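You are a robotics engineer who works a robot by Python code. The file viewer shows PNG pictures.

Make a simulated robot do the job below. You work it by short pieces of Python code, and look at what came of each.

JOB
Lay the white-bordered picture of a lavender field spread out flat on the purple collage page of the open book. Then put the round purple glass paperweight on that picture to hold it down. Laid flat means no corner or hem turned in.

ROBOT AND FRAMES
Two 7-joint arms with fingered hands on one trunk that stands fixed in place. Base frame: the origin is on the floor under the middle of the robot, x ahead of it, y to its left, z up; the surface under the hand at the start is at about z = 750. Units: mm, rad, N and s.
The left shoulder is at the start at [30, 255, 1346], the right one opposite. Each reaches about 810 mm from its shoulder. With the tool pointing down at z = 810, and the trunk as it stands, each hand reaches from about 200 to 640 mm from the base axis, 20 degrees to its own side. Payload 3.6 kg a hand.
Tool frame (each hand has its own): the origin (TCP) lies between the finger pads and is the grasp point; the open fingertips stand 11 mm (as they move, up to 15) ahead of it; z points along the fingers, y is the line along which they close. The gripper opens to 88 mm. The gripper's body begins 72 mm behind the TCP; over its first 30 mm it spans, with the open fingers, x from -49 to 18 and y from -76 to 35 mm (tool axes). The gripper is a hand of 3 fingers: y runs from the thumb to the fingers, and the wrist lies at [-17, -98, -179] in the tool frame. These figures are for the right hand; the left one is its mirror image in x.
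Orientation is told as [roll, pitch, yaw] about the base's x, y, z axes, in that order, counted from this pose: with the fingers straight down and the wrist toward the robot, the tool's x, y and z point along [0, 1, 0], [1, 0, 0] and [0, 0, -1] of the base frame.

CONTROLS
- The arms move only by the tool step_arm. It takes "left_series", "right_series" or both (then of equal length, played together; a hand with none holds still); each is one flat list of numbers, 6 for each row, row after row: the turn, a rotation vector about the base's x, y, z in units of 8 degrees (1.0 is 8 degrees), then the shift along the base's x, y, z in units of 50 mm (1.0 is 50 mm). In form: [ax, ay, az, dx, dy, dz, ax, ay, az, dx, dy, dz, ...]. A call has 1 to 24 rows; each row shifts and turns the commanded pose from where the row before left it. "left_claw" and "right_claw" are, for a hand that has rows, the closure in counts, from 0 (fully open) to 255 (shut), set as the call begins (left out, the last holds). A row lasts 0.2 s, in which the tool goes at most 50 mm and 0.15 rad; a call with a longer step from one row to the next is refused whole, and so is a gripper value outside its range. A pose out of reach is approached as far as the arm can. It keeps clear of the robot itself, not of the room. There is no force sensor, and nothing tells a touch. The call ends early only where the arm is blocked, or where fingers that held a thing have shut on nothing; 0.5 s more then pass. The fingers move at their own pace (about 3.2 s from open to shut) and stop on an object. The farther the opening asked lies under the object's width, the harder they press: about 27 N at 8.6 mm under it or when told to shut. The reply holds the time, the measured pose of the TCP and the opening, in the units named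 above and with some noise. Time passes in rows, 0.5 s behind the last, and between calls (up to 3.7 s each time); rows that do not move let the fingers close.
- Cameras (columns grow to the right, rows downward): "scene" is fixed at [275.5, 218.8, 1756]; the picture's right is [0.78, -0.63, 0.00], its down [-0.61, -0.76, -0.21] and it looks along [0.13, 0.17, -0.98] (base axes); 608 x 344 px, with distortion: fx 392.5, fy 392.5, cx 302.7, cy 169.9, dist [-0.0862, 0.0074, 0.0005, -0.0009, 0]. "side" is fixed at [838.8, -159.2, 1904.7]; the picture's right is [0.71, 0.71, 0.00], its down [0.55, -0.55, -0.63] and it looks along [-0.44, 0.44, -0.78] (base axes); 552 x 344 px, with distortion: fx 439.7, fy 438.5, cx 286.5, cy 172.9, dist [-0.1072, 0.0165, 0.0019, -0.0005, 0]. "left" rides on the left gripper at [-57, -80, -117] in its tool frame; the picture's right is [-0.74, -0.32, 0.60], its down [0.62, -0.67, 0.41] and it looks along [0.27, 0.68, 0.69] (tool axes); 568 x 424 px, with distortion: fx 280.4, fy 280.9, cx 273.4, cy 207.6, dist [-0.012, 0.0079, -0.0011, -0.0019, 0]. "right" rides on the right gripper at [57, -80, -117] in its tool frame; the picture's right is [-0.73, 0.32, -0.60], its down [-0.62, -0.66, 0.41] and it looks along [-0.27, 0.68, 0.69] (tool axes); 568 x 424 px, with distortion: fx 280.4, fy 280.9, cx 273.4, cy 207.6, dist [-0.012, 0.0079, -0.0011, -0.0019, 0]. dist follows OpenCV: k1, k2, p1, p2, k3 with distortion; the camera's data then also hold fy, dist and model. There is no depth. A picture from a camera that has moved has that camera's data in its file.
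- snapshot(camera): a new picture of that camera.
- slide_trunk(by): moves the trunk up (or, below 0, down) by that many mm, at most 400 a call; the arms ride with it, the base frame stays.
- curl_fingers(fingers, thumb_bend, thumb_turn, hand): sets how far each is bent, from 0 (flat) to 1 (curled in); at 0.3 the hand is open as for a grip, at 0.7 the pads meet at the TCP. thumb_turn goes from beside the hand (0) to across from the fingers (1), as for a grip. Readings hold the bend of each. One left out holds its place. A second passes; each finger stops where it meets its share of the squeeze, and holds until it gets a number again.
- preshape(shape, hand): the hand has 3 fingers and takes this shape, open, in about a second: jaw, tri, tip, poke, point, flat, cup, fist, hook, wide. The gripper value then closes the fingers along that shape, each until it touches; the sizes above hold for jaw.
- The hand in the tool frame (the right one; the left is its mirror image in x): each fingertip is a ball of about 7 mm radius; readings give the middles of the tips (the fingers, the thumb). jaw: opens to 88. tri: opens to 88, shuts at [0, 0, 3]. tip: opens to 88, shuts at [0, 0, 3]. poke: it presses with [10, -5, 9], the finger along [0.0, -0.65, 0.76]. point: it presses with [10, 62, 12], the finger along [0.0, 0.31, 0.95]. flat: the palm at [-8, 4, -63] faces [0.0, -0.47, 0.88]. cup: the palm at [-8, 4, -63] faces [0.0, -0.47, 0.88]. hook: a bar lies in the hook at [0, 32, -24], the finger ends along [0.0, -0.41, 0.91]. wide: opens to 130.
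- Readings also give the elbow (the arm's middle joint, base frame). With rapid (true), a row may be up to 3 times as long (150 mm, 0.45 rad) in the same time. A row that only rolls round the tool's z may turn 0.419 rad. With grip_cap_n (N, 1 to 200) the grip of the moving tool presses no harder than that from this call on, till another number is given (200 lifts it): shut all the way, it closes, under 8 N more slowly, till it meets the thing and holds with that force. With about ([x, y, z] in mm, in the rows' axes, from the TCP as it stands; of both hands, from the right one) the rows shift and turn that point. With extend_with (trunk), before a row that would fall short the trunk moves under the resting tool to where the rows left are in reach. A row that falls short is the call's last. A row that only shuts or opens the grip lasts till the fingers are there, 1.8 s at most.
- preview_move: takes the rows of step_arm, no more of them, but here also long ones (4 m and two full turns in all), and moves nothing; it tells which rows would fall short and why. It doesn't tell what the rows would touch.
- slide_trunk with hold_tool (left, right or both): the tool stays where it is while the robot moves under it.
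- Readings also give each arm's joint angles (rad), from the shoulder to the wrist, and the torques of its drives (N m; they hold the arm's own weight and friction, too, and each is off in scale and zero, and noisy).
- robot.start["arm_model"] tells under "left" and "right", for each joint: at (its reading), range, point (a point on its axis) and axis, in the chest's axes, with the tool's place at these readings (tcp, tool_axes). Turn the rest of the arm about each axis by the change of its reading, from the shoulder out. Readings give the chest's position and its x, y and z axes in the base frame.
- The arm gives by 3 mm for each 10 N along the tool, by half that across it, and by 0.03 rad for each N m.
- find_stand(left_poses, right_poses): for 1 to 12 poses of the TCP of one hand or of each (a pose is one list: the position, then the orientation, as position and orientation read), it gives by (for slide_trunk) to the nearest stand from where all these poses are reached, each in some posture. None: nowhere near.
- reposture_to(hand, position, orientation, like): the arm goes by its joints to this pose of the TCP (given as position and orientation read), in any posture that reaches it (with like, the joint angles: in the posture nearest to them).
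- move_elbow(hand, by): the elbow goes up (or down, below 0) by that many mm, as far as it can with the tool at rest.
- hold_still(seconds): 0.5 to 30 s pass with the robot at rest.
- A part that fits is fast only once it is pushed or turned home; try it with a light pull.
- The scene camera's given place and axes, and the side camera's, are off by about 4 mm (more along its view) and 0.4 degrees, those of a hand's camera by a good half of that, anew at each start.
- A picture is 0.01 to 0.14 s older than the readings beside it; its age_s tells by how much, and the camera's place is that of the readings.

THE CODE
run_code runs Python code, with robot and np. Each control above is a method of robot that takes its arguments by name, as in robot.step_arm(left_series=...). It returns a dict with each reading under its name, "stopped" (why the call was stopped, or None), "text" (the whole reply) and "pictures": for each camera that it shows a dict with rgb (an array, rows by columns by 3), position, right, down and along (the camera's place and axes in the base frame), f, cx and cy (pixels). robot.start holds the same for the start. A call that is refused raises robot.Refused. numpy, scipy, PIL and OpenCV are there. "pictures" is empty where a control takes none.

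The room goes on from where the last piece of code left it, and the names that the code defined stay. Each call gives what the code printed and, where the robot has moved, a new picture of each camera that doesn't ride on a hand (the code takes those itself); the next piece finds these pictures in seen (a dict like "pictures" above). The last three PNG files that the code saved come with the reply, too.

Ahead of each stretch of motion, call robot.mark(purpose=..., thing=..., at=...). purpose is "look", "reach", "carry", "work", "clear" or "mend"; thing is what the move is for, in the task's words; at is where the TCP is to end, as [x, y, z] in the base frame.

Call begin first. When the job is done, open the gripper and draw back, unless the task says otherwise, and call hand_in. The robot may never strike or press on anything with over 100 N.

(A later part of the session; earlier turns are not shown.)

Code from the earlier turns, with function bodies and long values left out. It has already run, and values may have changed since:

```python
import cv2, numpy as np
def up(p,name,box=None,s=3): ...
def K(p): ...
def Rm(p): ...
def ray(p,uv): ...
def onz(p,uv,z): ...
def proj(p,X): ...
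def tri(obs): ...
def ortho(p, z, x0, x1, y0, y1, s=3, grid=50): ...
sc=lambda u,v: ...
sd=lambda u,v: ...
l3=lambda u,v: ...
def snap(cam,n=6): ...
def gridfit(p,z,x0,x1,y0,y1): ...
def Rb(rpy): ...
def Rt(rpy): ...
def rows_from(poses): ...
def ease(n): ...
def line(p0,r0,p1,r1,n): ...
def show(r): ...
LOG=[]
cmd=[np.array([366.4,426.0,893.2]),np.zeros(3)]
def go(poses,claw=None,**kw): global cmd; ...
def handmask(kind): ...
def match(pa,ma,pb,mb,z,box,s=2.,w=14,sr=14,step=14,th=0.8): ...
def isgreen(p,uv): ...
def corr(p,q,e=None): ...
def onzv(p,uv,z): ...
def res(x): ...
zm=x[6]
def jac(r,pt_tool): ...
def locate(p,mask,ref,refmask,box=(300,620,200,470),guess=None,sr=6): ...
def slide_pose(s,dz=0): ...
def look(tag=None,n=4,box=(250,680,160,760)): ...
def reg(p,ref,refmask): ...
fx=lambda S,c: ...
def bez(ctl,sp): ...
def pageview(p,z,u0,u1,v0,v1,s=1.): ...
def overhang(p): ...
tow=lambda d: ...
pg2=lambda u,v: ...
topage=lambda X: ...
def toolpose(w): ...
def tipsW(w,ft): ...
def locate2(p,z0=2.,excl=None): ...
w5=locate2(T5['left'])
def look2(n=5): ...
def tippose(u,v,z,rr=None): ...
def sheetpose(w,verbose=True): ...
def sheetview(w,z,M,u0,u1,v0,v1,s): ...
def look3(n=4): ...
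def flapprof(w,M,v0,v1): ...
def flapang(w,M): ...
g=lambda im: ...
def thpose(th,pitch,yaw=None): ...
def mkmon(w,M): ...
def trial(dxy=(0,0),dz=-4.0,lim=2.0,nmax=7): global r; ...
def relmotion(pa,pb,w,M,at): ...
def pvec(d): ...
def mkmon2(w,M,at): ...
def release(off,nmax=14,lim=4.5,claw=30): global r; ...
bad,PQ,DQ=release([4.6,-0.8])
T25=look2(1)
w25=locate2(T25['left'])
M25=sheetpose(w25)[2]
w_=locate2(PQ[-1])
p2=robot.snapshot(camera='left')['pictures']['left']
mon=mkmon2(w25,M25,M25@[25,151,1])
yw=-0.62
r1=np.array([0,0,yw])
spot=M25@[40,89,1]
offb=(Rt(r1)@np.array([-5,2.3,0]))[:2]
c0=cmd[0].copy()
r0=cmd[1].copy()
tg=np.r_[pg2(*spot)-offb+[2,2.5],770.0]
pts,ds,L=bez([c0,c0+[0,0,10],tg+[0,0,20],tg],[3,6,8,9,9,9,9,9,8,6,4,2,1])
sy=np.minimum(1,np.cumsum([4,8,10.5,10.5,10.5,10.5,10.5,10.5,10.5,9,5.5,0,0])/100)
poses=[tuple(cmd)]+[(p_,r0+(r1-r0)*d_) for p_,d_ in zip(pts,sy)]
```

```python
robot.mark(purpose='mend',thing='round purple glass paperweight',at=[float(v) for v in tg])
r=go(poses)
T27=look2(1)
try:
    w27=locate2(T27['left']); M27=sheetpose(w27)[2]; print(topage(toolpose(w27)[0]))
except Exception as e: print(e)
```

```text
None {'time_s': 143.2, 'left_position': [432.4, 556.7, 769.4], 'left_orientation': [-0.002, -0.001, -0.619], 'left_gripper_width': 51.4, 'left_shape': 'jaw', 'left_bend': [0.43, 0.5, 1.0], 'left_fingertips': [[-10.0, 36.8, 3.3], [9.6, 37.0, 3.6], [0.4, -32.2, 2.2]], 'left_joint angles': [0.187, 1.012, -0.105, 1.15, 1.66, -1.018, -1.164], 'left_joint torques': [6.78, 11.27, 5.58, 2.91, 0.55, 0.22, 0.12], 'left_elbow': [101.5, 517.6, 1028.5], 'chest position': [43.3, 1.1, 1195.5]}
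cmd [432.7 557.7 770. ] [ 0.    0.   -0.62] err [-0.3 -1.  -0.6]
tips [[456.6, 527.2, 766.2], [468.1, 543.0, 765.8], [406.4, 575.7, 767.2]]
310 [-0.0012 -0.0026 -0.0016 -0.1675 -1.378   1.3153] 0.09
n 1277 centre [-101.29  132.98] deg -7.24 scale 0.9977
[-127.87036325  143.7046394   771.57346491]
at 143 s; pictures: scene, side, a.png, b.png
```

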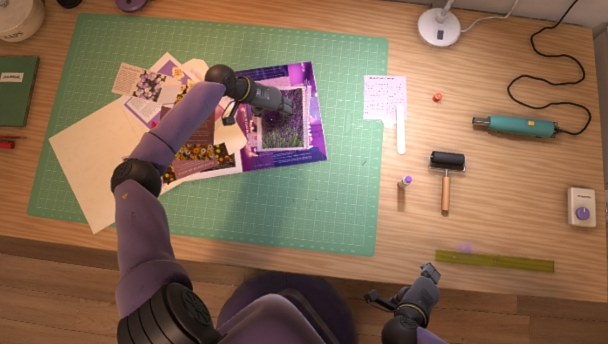

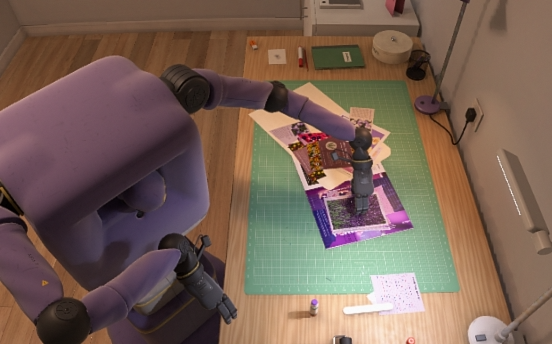

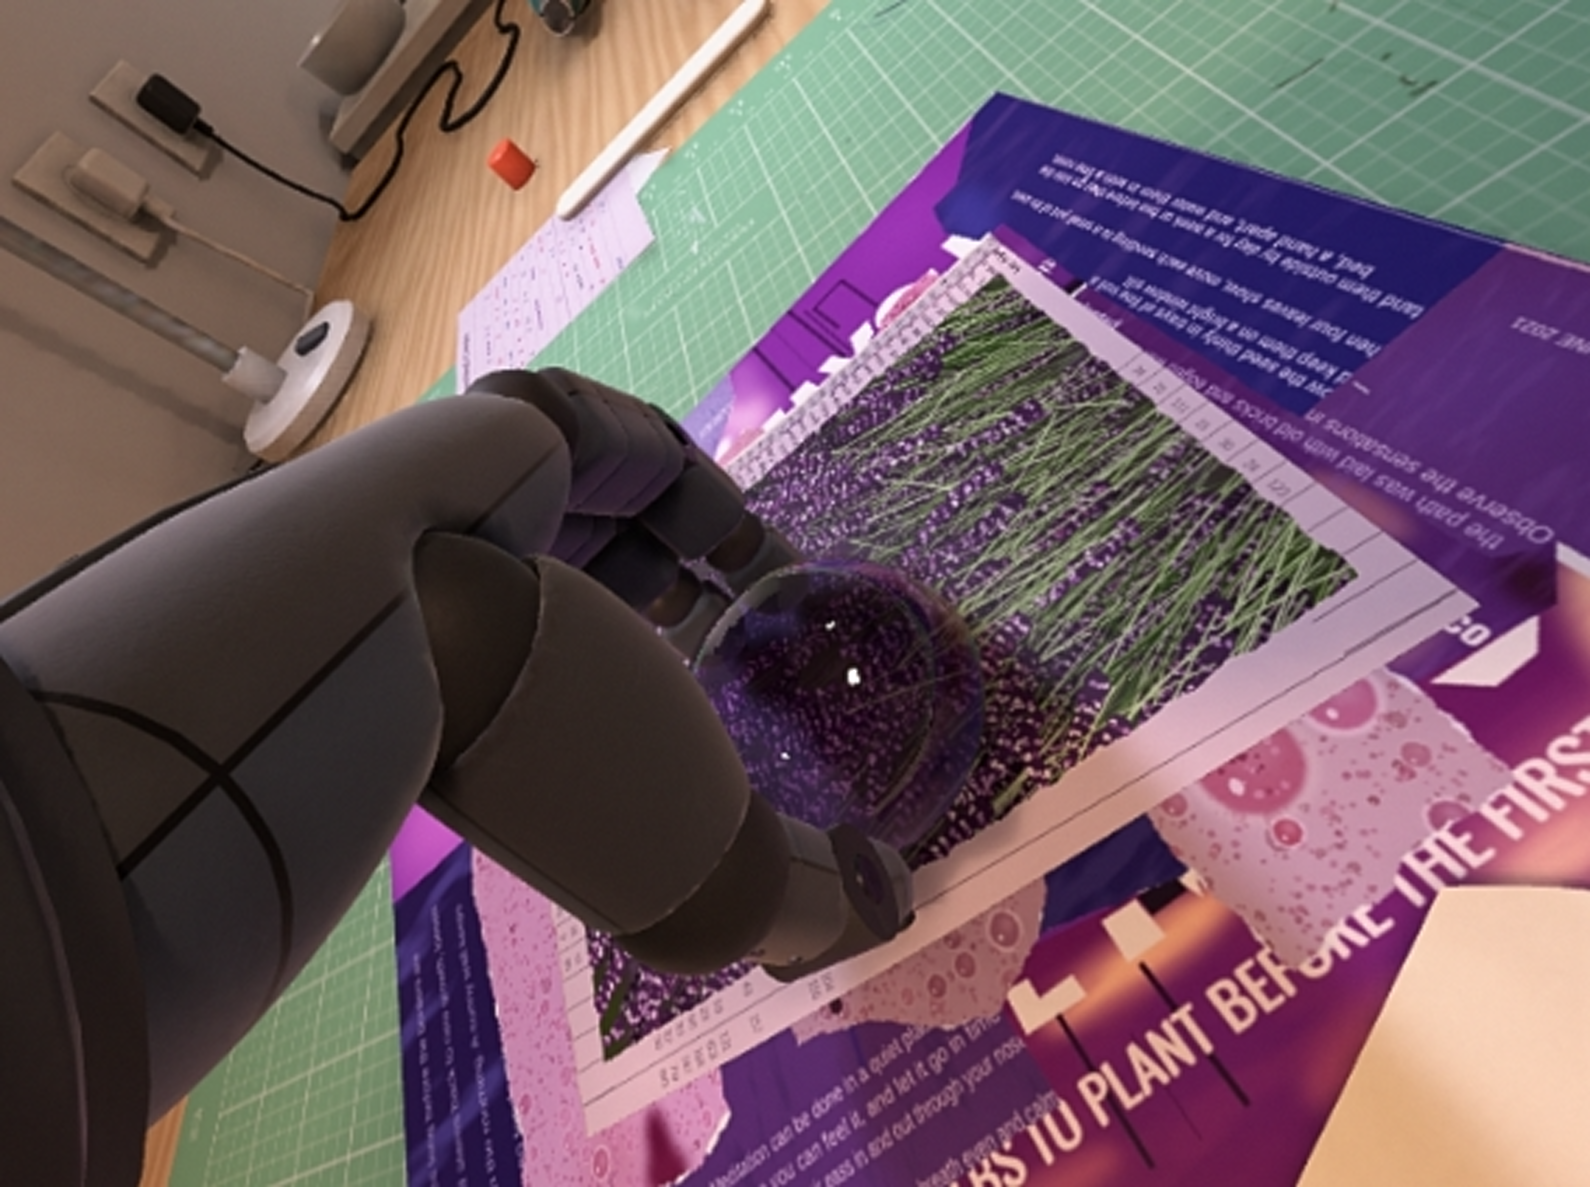

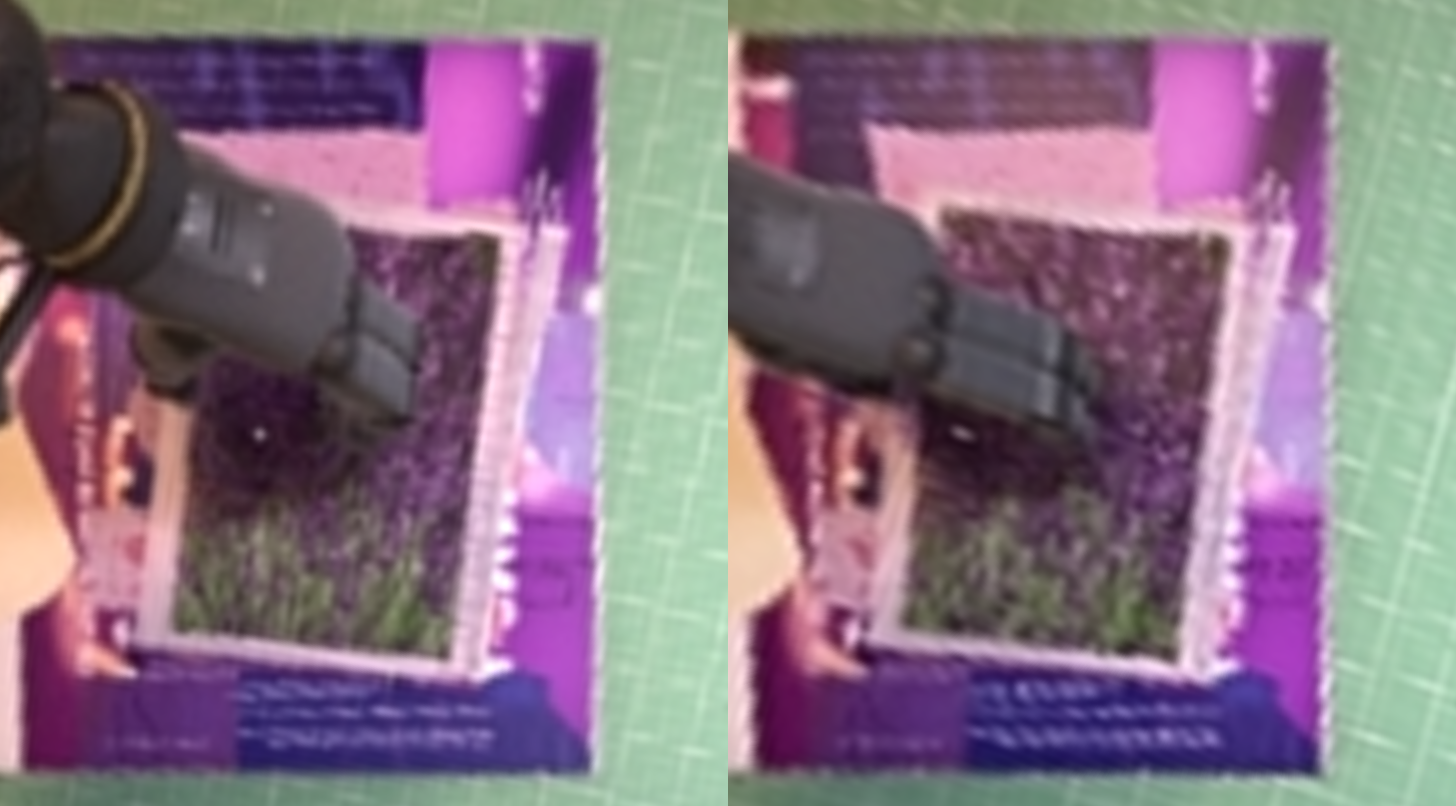

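```python
print(toolpose(w5)[0], np.round(tipsW(w5,LOG[19]['left_fingertips']),1))
print(np.round(tipsW(w27,r['left_fingertips']),1))
def mkmon3(w,M,at):
    Mi=cv2.invertAffineTransform(M)
    g0=cv2.cvtColor(w['rgb'],cv2.COLOR_RGB2GRAY)
    mask=np.full(g0.shape,255,np.uint8)
    cv2.fillPoly(mask,[np.array([[0,0],[200,0],[200,115],[260,135],[310,175],[360,200],[372,260],[365,345],[290,375],[210,350],[160,310],[110,424],[0,424]])],0)
    P0=cv2.goodFeaturesToTrack(g0,2500,0.002,5,mask=mask).reshape(-1,2)
    Q0=np.array([topage(onz(w,p,zm+3.6))[:2] for p in P0]).astype(np.float32)
    k=(Q0[:,0]<-3)&(Q0[:,0]>-222)&(Q0[:,1]>3)&(Q0[:,1]<280); P0,Q0=P0[k],Q0[k]
    H0,_=cv2.findHomography(P0,Q0); Q0=cv2.perspectiveTransform(P0[None],H0)[0]
    S=Q0@Mi[:,:2].T+Mi[:,2]
    ons=(S[:,0]>6)&(S[:,0]<118)&(S[:,1]>6)&(S[:,1]<168)
    off=((S[:,0]<-10)|(S[:,0]>155)|(S[:,1]>190)|(S[:,1]<-12))
    k=ons|off;P0,Q0,ons,off=P0[k],Q0[k],ons[k],off[k]; print(ons.sum(),off.sum())
    state={'g':P0.copy()}
    def mon(p):
        g1=cv2.cvtColor(p['rgb'],cv2.COLOR_RGB2GRAY)
        P1,st,_=cv2.calcOpticalFlowPyrLK(g0,g1,P0,state['g'].copy(),winSize=(13,13),maxLevel=3,flags=cv2.OPTFLOW_USE_INITIAL_FLOW);st=st.ravel()>0
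        Q1=cv2.perspectiveTransform(P1[None],H0)[0]
        Hh,inl=cv2.findHomography(Q1[off&st],Q0[off&st],cv2.RANSAC,0.6)
        Q1c=cv2.perspectiveTransform(Q1[None],Hh)[0]
        A,i2=cv2.estimateAffinePartial2D(Q0[ons&st],Q1c[ons&st],ransacReprojThreshold=0.6)
        g=P0.copy(); g[ons]=cv2.perspectiveTransform((Q0[ons]@A[:,:2].T+A[:,2]).astype(np.float32)[None],np.linalg.inv(Hh@H0))[0]; state['g']=g
        return np.r_[A@np.r_[at,1]-at,np.degrees(np.arctan2(A[1,0],A[0,0])),i2.sum()]
    return mon
mon=mkmon3(w27,M27,M27@[40,89,1]); print(mon(robot.snapshot(camera='left')['pictures']['left']))
print('folder corner',topage(onz(w27,(1447/2.8,888/2.8),zm+4.5)),topage(onz(w27,(1297/2.8,1186/2.8),zm+4.5)))
print('sheet corners',topage(onz(w27,(1480/2.8,605/2.8),zm+3.8)),topage(onz(w27,(590/2.8,1135/2.8),zm+3.8)))
```

```text
[508.9342826  501.70489158 773.04834105] [[521.2 484.8 770.5]
 [529.1 503.9 770.5]
 [492.2 509.9 771. ]]
[[456.3 525.9 768.3]
 [467.8 541.7 768. ]
 [406.1 574.4 769.3]]
330 442
[ -0.01429598  -0.02333789   0.00830772 330.        ]
folder corner [-200.40752496   83.21562438  757.77296351] [-215.16263818  120.25086277  757.77296351]
sheet corners [-177.80272655   52.50603274  757.07296351] [-156.4544698   227.82104855  757.07296351]
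at 143 s; pictures: none, as the robot has not moved
```

```python
c0=cmd[0].copy(); r0=np.array([0,0.015,-0.62]); lo=c0+[0,0,-4.8]
end=lo+np.r_[pvec([-23.5,4]),0]; r1=np.array([0,0.015,-0.62+0.122])
robot.mark(purpose='mend',thing='white-bordered picture of a lavender field',at=[float(v) for v in end])
f_=lambda s:(lo+(end-lo)*s,r0+(r1-r0)*s)
r=go([tuple(cmd),(c0+[0,0,-2],cmd[1]),(c0+[0,0,-3.8],r0),(lo,r0),f_(0.06),f_(0.2),f_(0.34)],claw=255,grip_cap_n=2.5)
p=robot.snapshot(camera='left')['pictures']['left']
d=mon(p); print(d)
if d[0]<-4:
    r=go([tuple(cmd),f_(0.48),f_(0.66),f_(0.83),f_(0.95),f_(1)])
T28=look2(1)
try:
    w28=locate2(T28['left']); M28=sheetpose(w28)[2]; print(topage(toolpose(w28)[0]))
except Exception as e: print(e)
```

```text
None {'time_s': 144.8, 'left_position': [426.5, 561.7, 768.0], 'left_orientation': [0.0, 0.007, -0.576], 'left_gripper_width': 55.8, 'left_shape': 'jaw', 'left_bend': [0.42, 0.47, 0.99], 'left_fingertips': [[-9.1, 37.4, 2.7], [10.4, 38.0, 3.3], [-1.5, -33.4, 3.1]], 'left_joint angles': [0.15, 1.021, -0.087, 1.168, 1.651, -0.981, -1.124], 'left_joint torques': [3.2, 10.14, 3.65, 1.42, -0.17, -0.1, 0.0], 'left_elbow': [98.3, 518.5, 1030.7], 'chest position': [42.1, 1.7, 1195.7]}
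cmd [426.4 562.9 765.2] [ 0.     0.015 -0.579] err [ 0.1 -1.2  2.8]
tips [[452.9, 533.7, 765.0], [464.0, 549.7, 764.4], [397.7, 578.6, 765.1]]
[ -0.06727272   0.02677498   0.0479421  286.        ]
325 [-0.001  -0.0017 -0.0004 -0.2128 -0.3361  1.2387] 0.1
n 1371 centre [-101.39  132.96] deg -7.18 scale 0.9972
[-134.46166585  145.15168191  768.96208113]
at 145 s; pictures: scene, side, a.png, b.png
```

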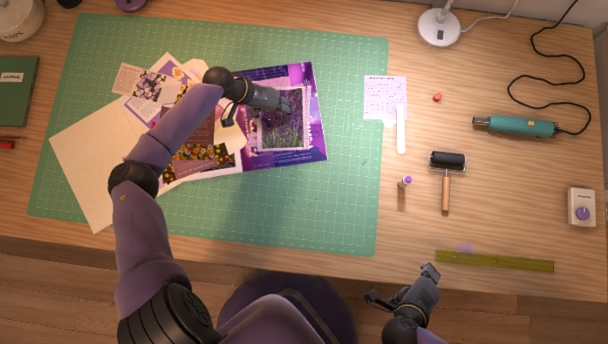

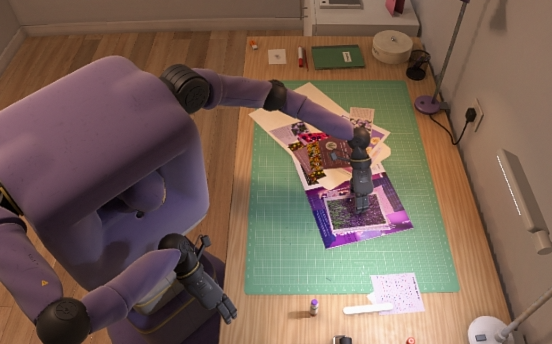

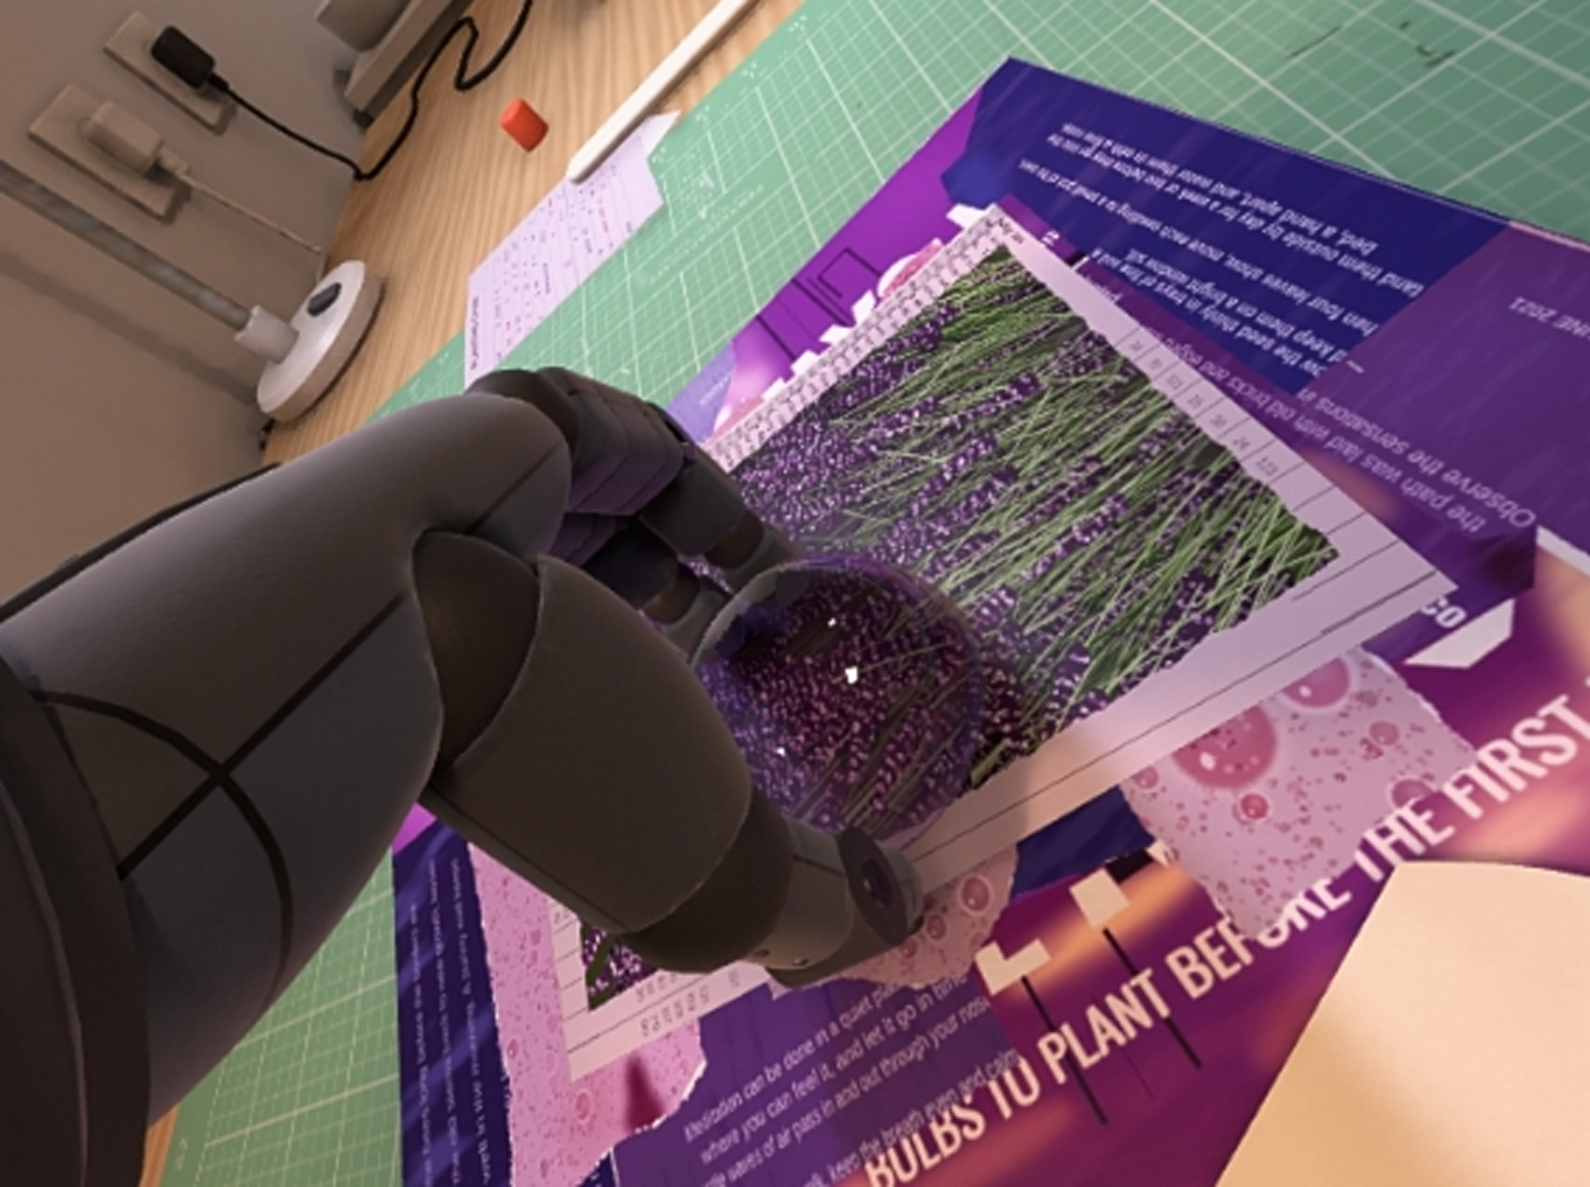

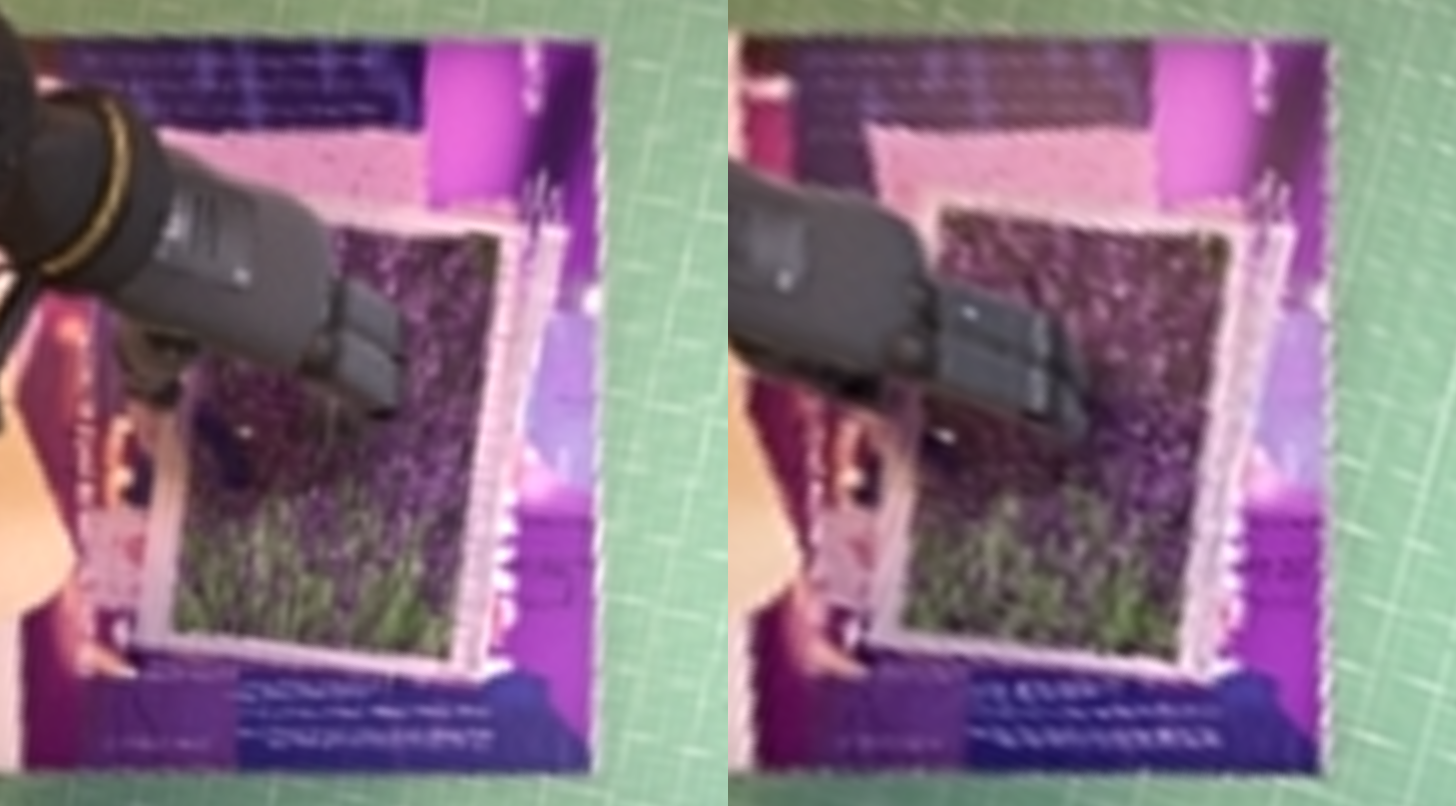

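```python
fm=np.array([0.6,37.7,3.0])
F0=cmd[0]+Rt(cmd[1])@fm; print(F0)
y0=cmd[1][2]
def fpose(F,pit,yw):
    rr=np.array([0,pit,yw]); return (np.array(F)-Rt(rr)@fm,rr)
F1=F0+[0,0,-0.2]; F2=F1+np.r_[pvec([-23,8]),0]
f_=lambda s:fpose(F1+(F2-F1)*s,0.19,y0+0.125*s)
poses=[tuple(cmd),fpose(F0,0.04,y0),fpose(F0,0.11,y0),fpose(F1,0.17,y0),f_(0.02),f_(0.1),f_(0.22),f_(0.34)]
rest=[f_(0.48),f_(0.66),f_(0.83),f_(0.95),f_(1)]
pv=robot.preview_move(left_series=rows_from(poses+rest)); print(pv['text'])
if pv['text'].startswith('every row'):
    robot.mark(purpose='mend',thing='white-bordered picture of a lavender field',at=[float(v) for v in rest[-1][0]])
    r=go(poses,claw=255,grip_cap_n=10)
    p=robot.snapshot(camera='left')['pictures']['left']
    w_=locate2(p); c_=sheetpose(w_)[0]
    if c_[0]<-104.5:
        r=go([tuple(cmd)]+rest)
    T29=look2(1)
    w29=locate2(T29['left']); M29=sheetpose(w29)[2]; print(topage(toolpose(w29)[0]),np.round(tipsW(w29,r['left_fingertips']),1))
```

```text
[458.29722267 542.83488133 761.6348587 ]
every row is in reach
left fingertips at the last pose, as now bent (base frame): [[437.0, 551.0, 762.0], [446.0, 569.0, 762.0], [378.0, 589.0, 776.0]]
None {'time_s': 146.5, 'left_position': [421.2, 565.5, 772.8], 'left_orientation': [-0.002, 0.182, -0.536], 'left_gripper_width': 54.6, 'left_shape': 'jaw', 'left_bend': [0.43, 0.48, 1.0], 'left_fingertips': [[-9.8, 37.8, 3.3], [9.8, 37.4, 3.5], [0.6, -31.6, 3.2]], 'left_joint angles': [0.227, 1.075, -0.208, 1.216, 1.491, -1.031, -0.895], 'left_joint torques': [4.46, 10.59, 4.17, 1.6, 0.04, -0.13, 0.03], 'left_elbow': [110.6, 524.3, 1043.5], 'chest position': [42.2, 1.9, 1195.7]}
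cmd [421.2 567.2 771.5] [ 0.     0.19  -0.536] err [-0.  -1.7  1.3]
tips [[447.6, 538.4, 762.7], [457.3, 555.5, 762.6], [394.3, 582.2, 775.4]]
282 [ 0.0003 -0.0032 -0.0013 -0.7318 -1.4823  1.6748] 0.09
n 1547 centre [-108.89  135.36] deg -3.78 scale 0.9976
None {'time_s': 147.7, 'left_position': [408.9, 574.1, 774.6], 'left_orientation': [-0.004, 0.185, -0.456], 'left_gripper_width': 54.6, 'left_shape': 'jaw', 'left_bend': [0.43, 0.48, 1.0], 'left_fingertips': [[-9.8, 37.8, 3.3], [9.8, 37.4, 3.5], [0.6, -31.6, 3.2]], 'left_joint angles': [0.14, 1.108, -0.166, 1.253, 1.499, -0.981, -0.813], 'left_joint torques': [5.08, 11.51, 4.43, 0.94, -0.31, -0.08, 0.02], 'left_elbow': [93.3, 530.2, 1050.6], 'chest position': [42.2, 2.0, 1195.7]}
cmd [409.3 576.7 771.5] [ 0.     0.19  -0.454] err [-0.4 -2.6  3.1]
tips [[437.4, 549.2, 764.4], [445.6, 567.0, 764.2], [380.7, 588.6, 777.3]]
261 [-0.0015 -0.0064 -0.0006 -1.0217 -1.1738  0.9064] 0.1
n 1543 centre [-123.06  140.01] deg 2.76 scale 0.9976
[-157.01387645  148.35057052  774.79221065] [[437.7 549.1 764.7]
 [445.9 566.9 764.5]
 [381.  588.5 777.4]]
at 148 s; pictures: scene, side, a.png, b.png
```

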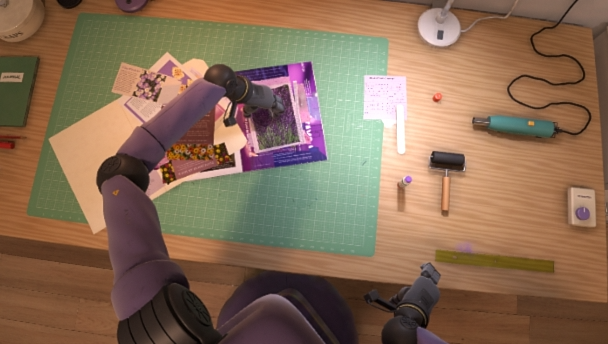

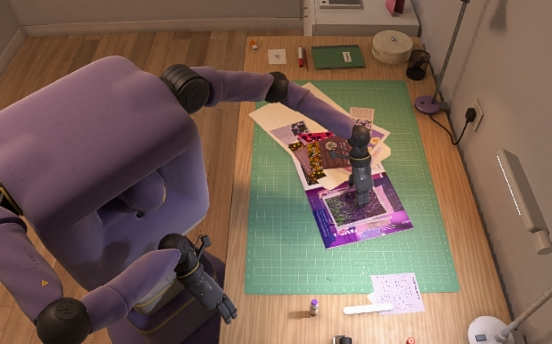

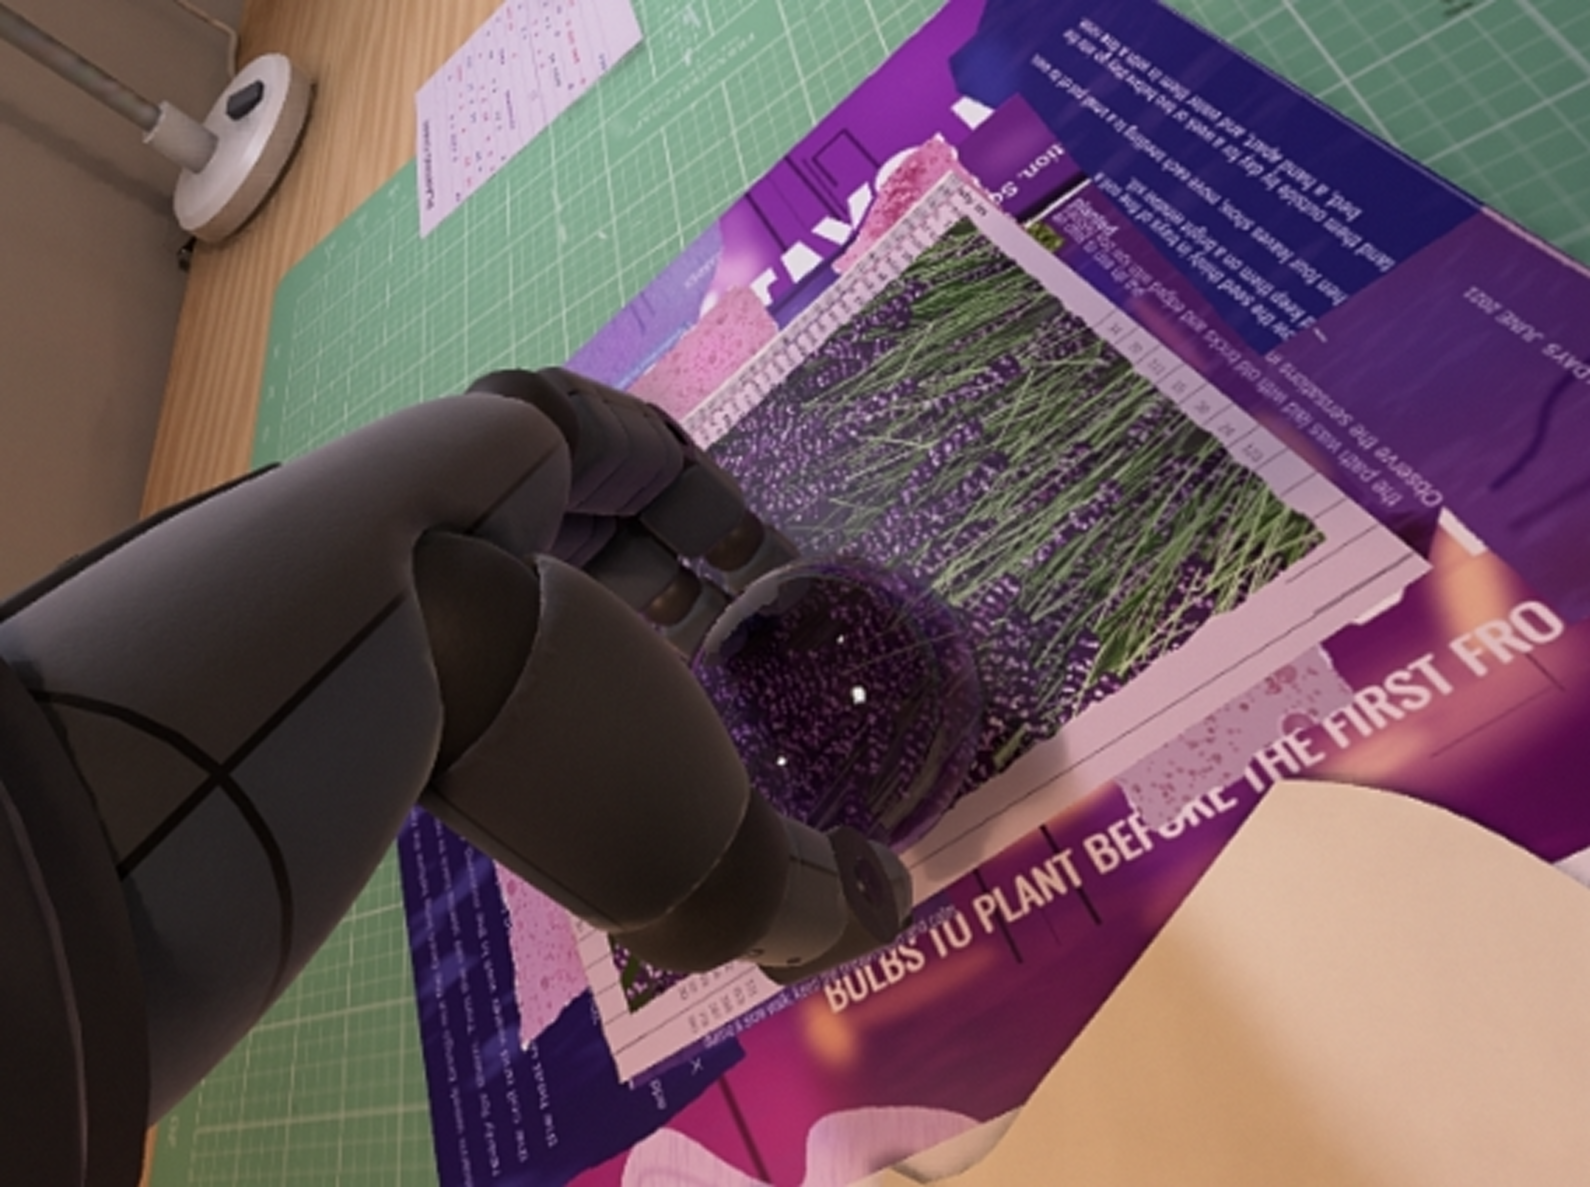

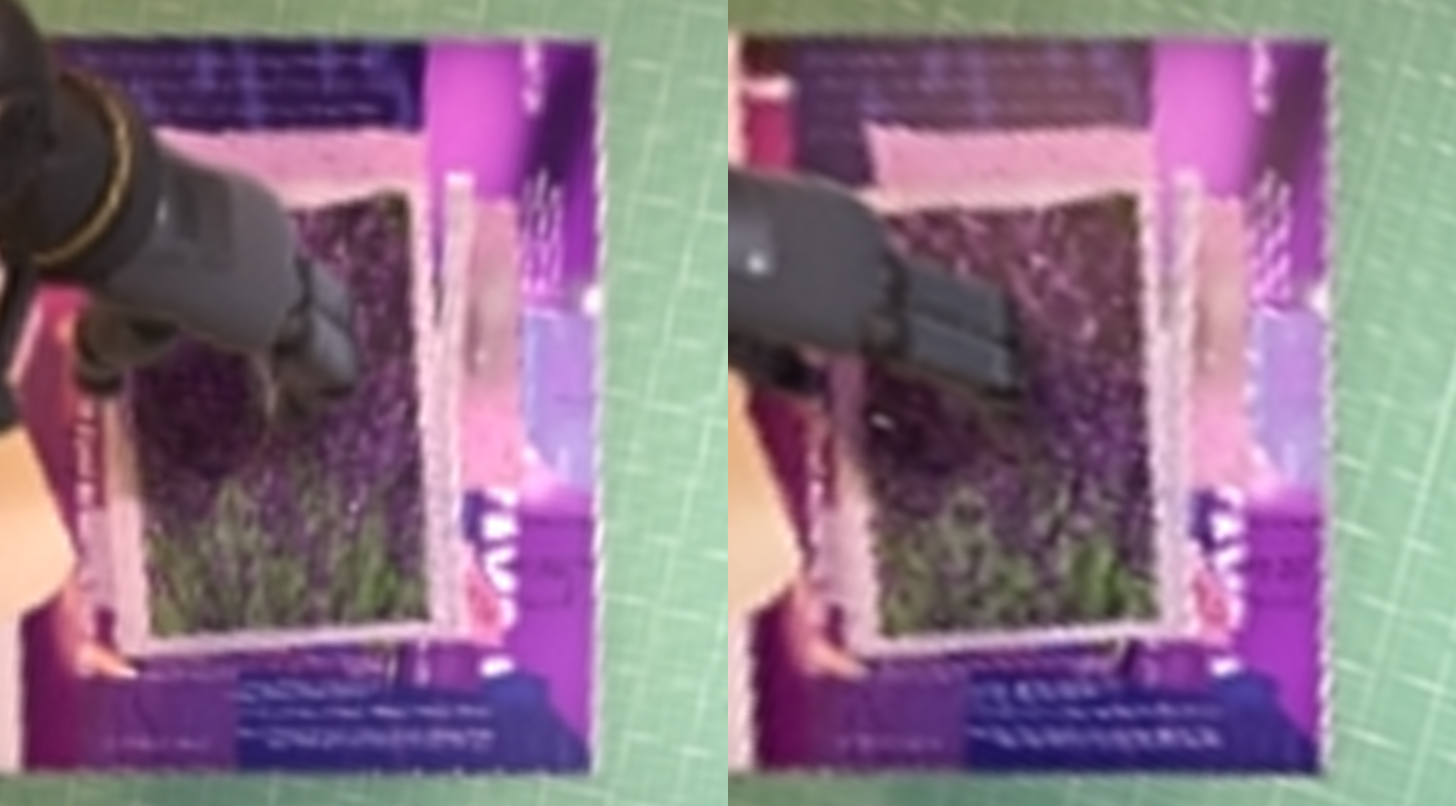

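```python
yw=cmd[1][2]
Fc=cmd[0]+Rt(cmd[1])@fm
Fe=np.r_[Fc[:2]+pvec([2,-1]),769.0-3.0]
poses=[tuple(cmd),fpose(Fc+[0,0,3],0.17,yw),fpose(Fc+[0,0,5.3],0.11,yw),fpose(Fe+[0,0,1],0.04,yw),fpose(Fe+[0,0,0.4],0.005,yw),fpose(Fe,0.002,yw)]
robot.mark(purpose='carry',thing='round purple glass paperweight',at=[float(v) for v in poses[-1][0]])
r=go(poses)
def peek():
    p=robot.snapshot(camera='left')['pictures']['left']
    w=locate2(p); M=sheetpose(w)[2]; tp,Rr=toolpose(w)
    pk=topage(tp+Rr@np.array([-4.5,2.5,0]))[:2]
    print('TCP',topage(tp).round(2),'tilt',Rr[2,:2].round(4),'puck on sheet',(cv2.invertAffineTransform(M)@np.r_[pk,1]).round(1),'tips z',np.round(tipsW(w,r['left_fingertips']),1)[:,2])
    up(p,'a.png',None,2.8)
    return w,M,pk
w30,M30,pk30=peek()
```

```text
None {'time_s': 148.8, 'left_position': [409.2, 575.9, 769.5], 'left_orientation': [0.0, 0.003, -0.456], 'left_gripper_width': 54.6, 'left_shape': 'jaw', 'left_bend': [0.43, 0.48, 1.0], 'left_fingertips': [[-9.7, 37.6, 3.3], [10.2, 37.0, 3.1], [0.6, -31.6, 3.2]], 'left_joint angles': [-0.012, 1.059, 0.002, 1.248, 1.669, -0.883, -1.014], 'left_joint torques': [5.28, 11.52, 6.22, 2.15, 0.62, 0.13, 0.03], 'left_elbow': [71.7, 528.8, 1038.7], 'chest position': [41.7, 2.5, 1194.3]}
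cmd [409.5 575.4 769.1] [ 0.     0.002 -0.454] err [-0.3  0.5  0.4]
tips [[438.7, 550.6, 766.1], [446.9, 568.8, 766.3], [381.1, 590.4, 766.4]]
324 [ 0.0025 -0.0025  0.     -0.1635 -1.7304  1.6029] 0.1
n 1305 centre [-123.18  139.76] deg 2.98 scale 0.9968
TCP [-156.47  147.62  770.5 ] tilt [ 0.0017 -0.0024] puck on sheet [35.6 94.1] tips z [767.1 767.3 767.4]
at 149 s; pictures: scene, side, a.png
```

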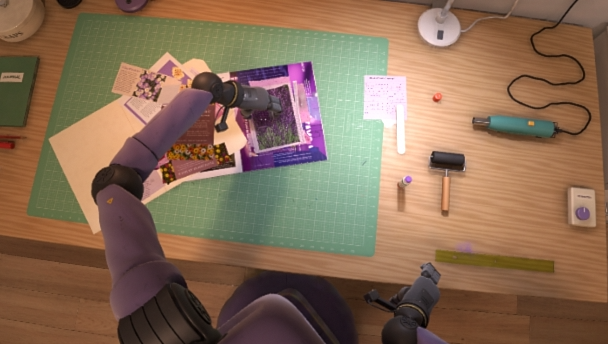

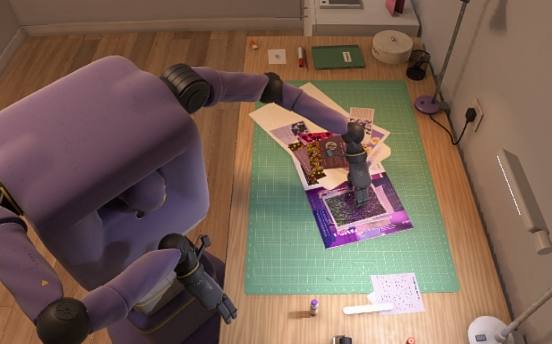

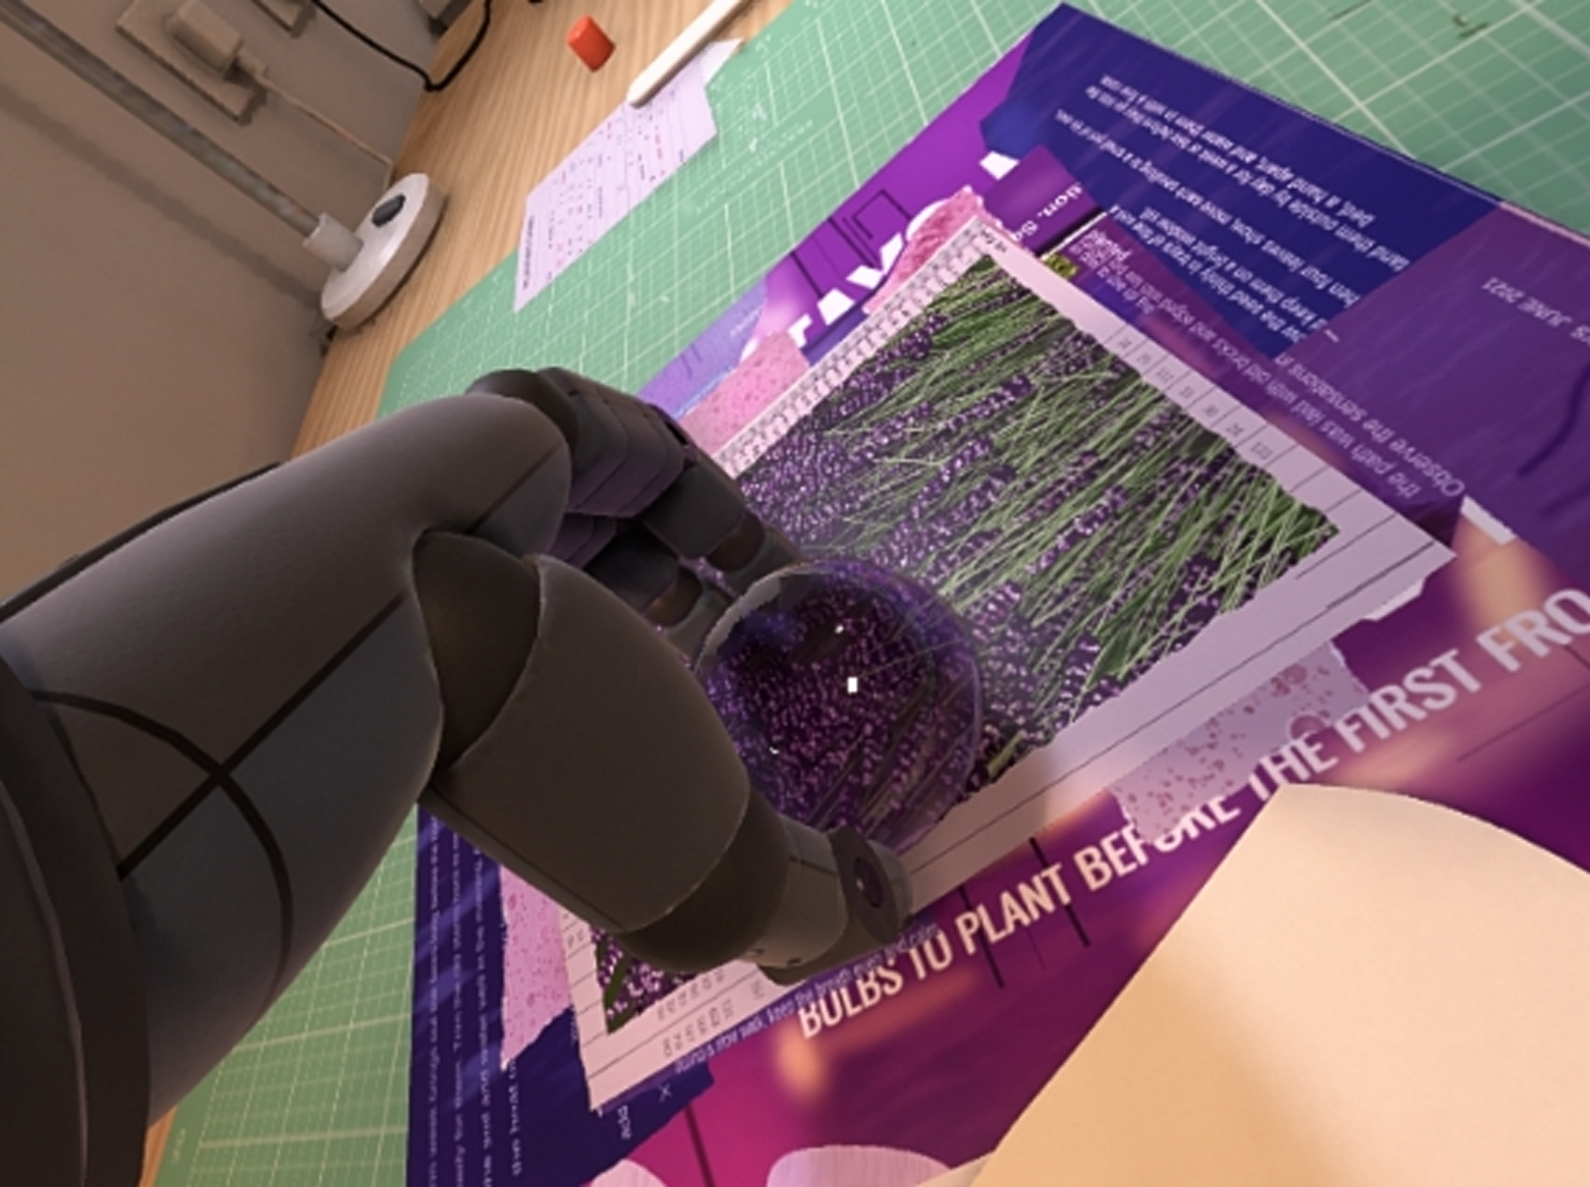

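```python
mon=mkmon3(w30,M30,pk30)
c0=cmd[0].copy()
r=go([tuple(cmd)]+[(c0+[0,0,-0.4*s],cmd[1]) for s in (0.3,0.6,0.85,1)],claw=255,grip_cap_n=1)
PR=[]
for i in range(3):
    PR.append(robot.snapshot(camera='left')['pictures']['left']); print(mon(PR[-1]).round(2).tolist())
up(np.hstack([p['rgb'][180:330,235:365] for p in [w30]+PR]),'a.png',None,3.6)
```

```text
306 308
None {'time_s': 149.8, 'left_position': [408.7, 574.2, 769.7], 'left_orientation': [0.0, 0.003, -0.456], 'left_gripper_width': 56.5, 'left_shape': 'jaw', 'left_bend': [0.42, 0.46, 1.0], 'left_fingertips': [[-10.0, 37.6, 4.6], [10.6, 37.9, 3.8], [1.7, -32.7, 2.7]], 'left_joint angles': [-0.017, 1.061, 0.003, 1.25, 1.67, -0.881, -1.012], 'left_joint torques': [5.06, 11.78, 5.73, 2.13, 0.44, 0.11, 0.05], 'left_elbow': [73.3, 525.5, 1039.5], 'chest position': [41.7, 2.4, 1194.3]}
cmd [409.5 575.4 768.7] [ 0.     0.002 -0.454] err [-0.8 -1.2  1. ]
tips [[438.0, 548.7, 765.0], [447.4, 567.0, 765.8], [380.1, 590.1, 767.1]]
[-0.08, 0.0, 0.03, 304.0]
[-0.06, -0.02, 0.02, 306.0]
[-0.09, -0.01, 0.04, 306.0]
at 150 s; pictures: scene, side, a.png
```

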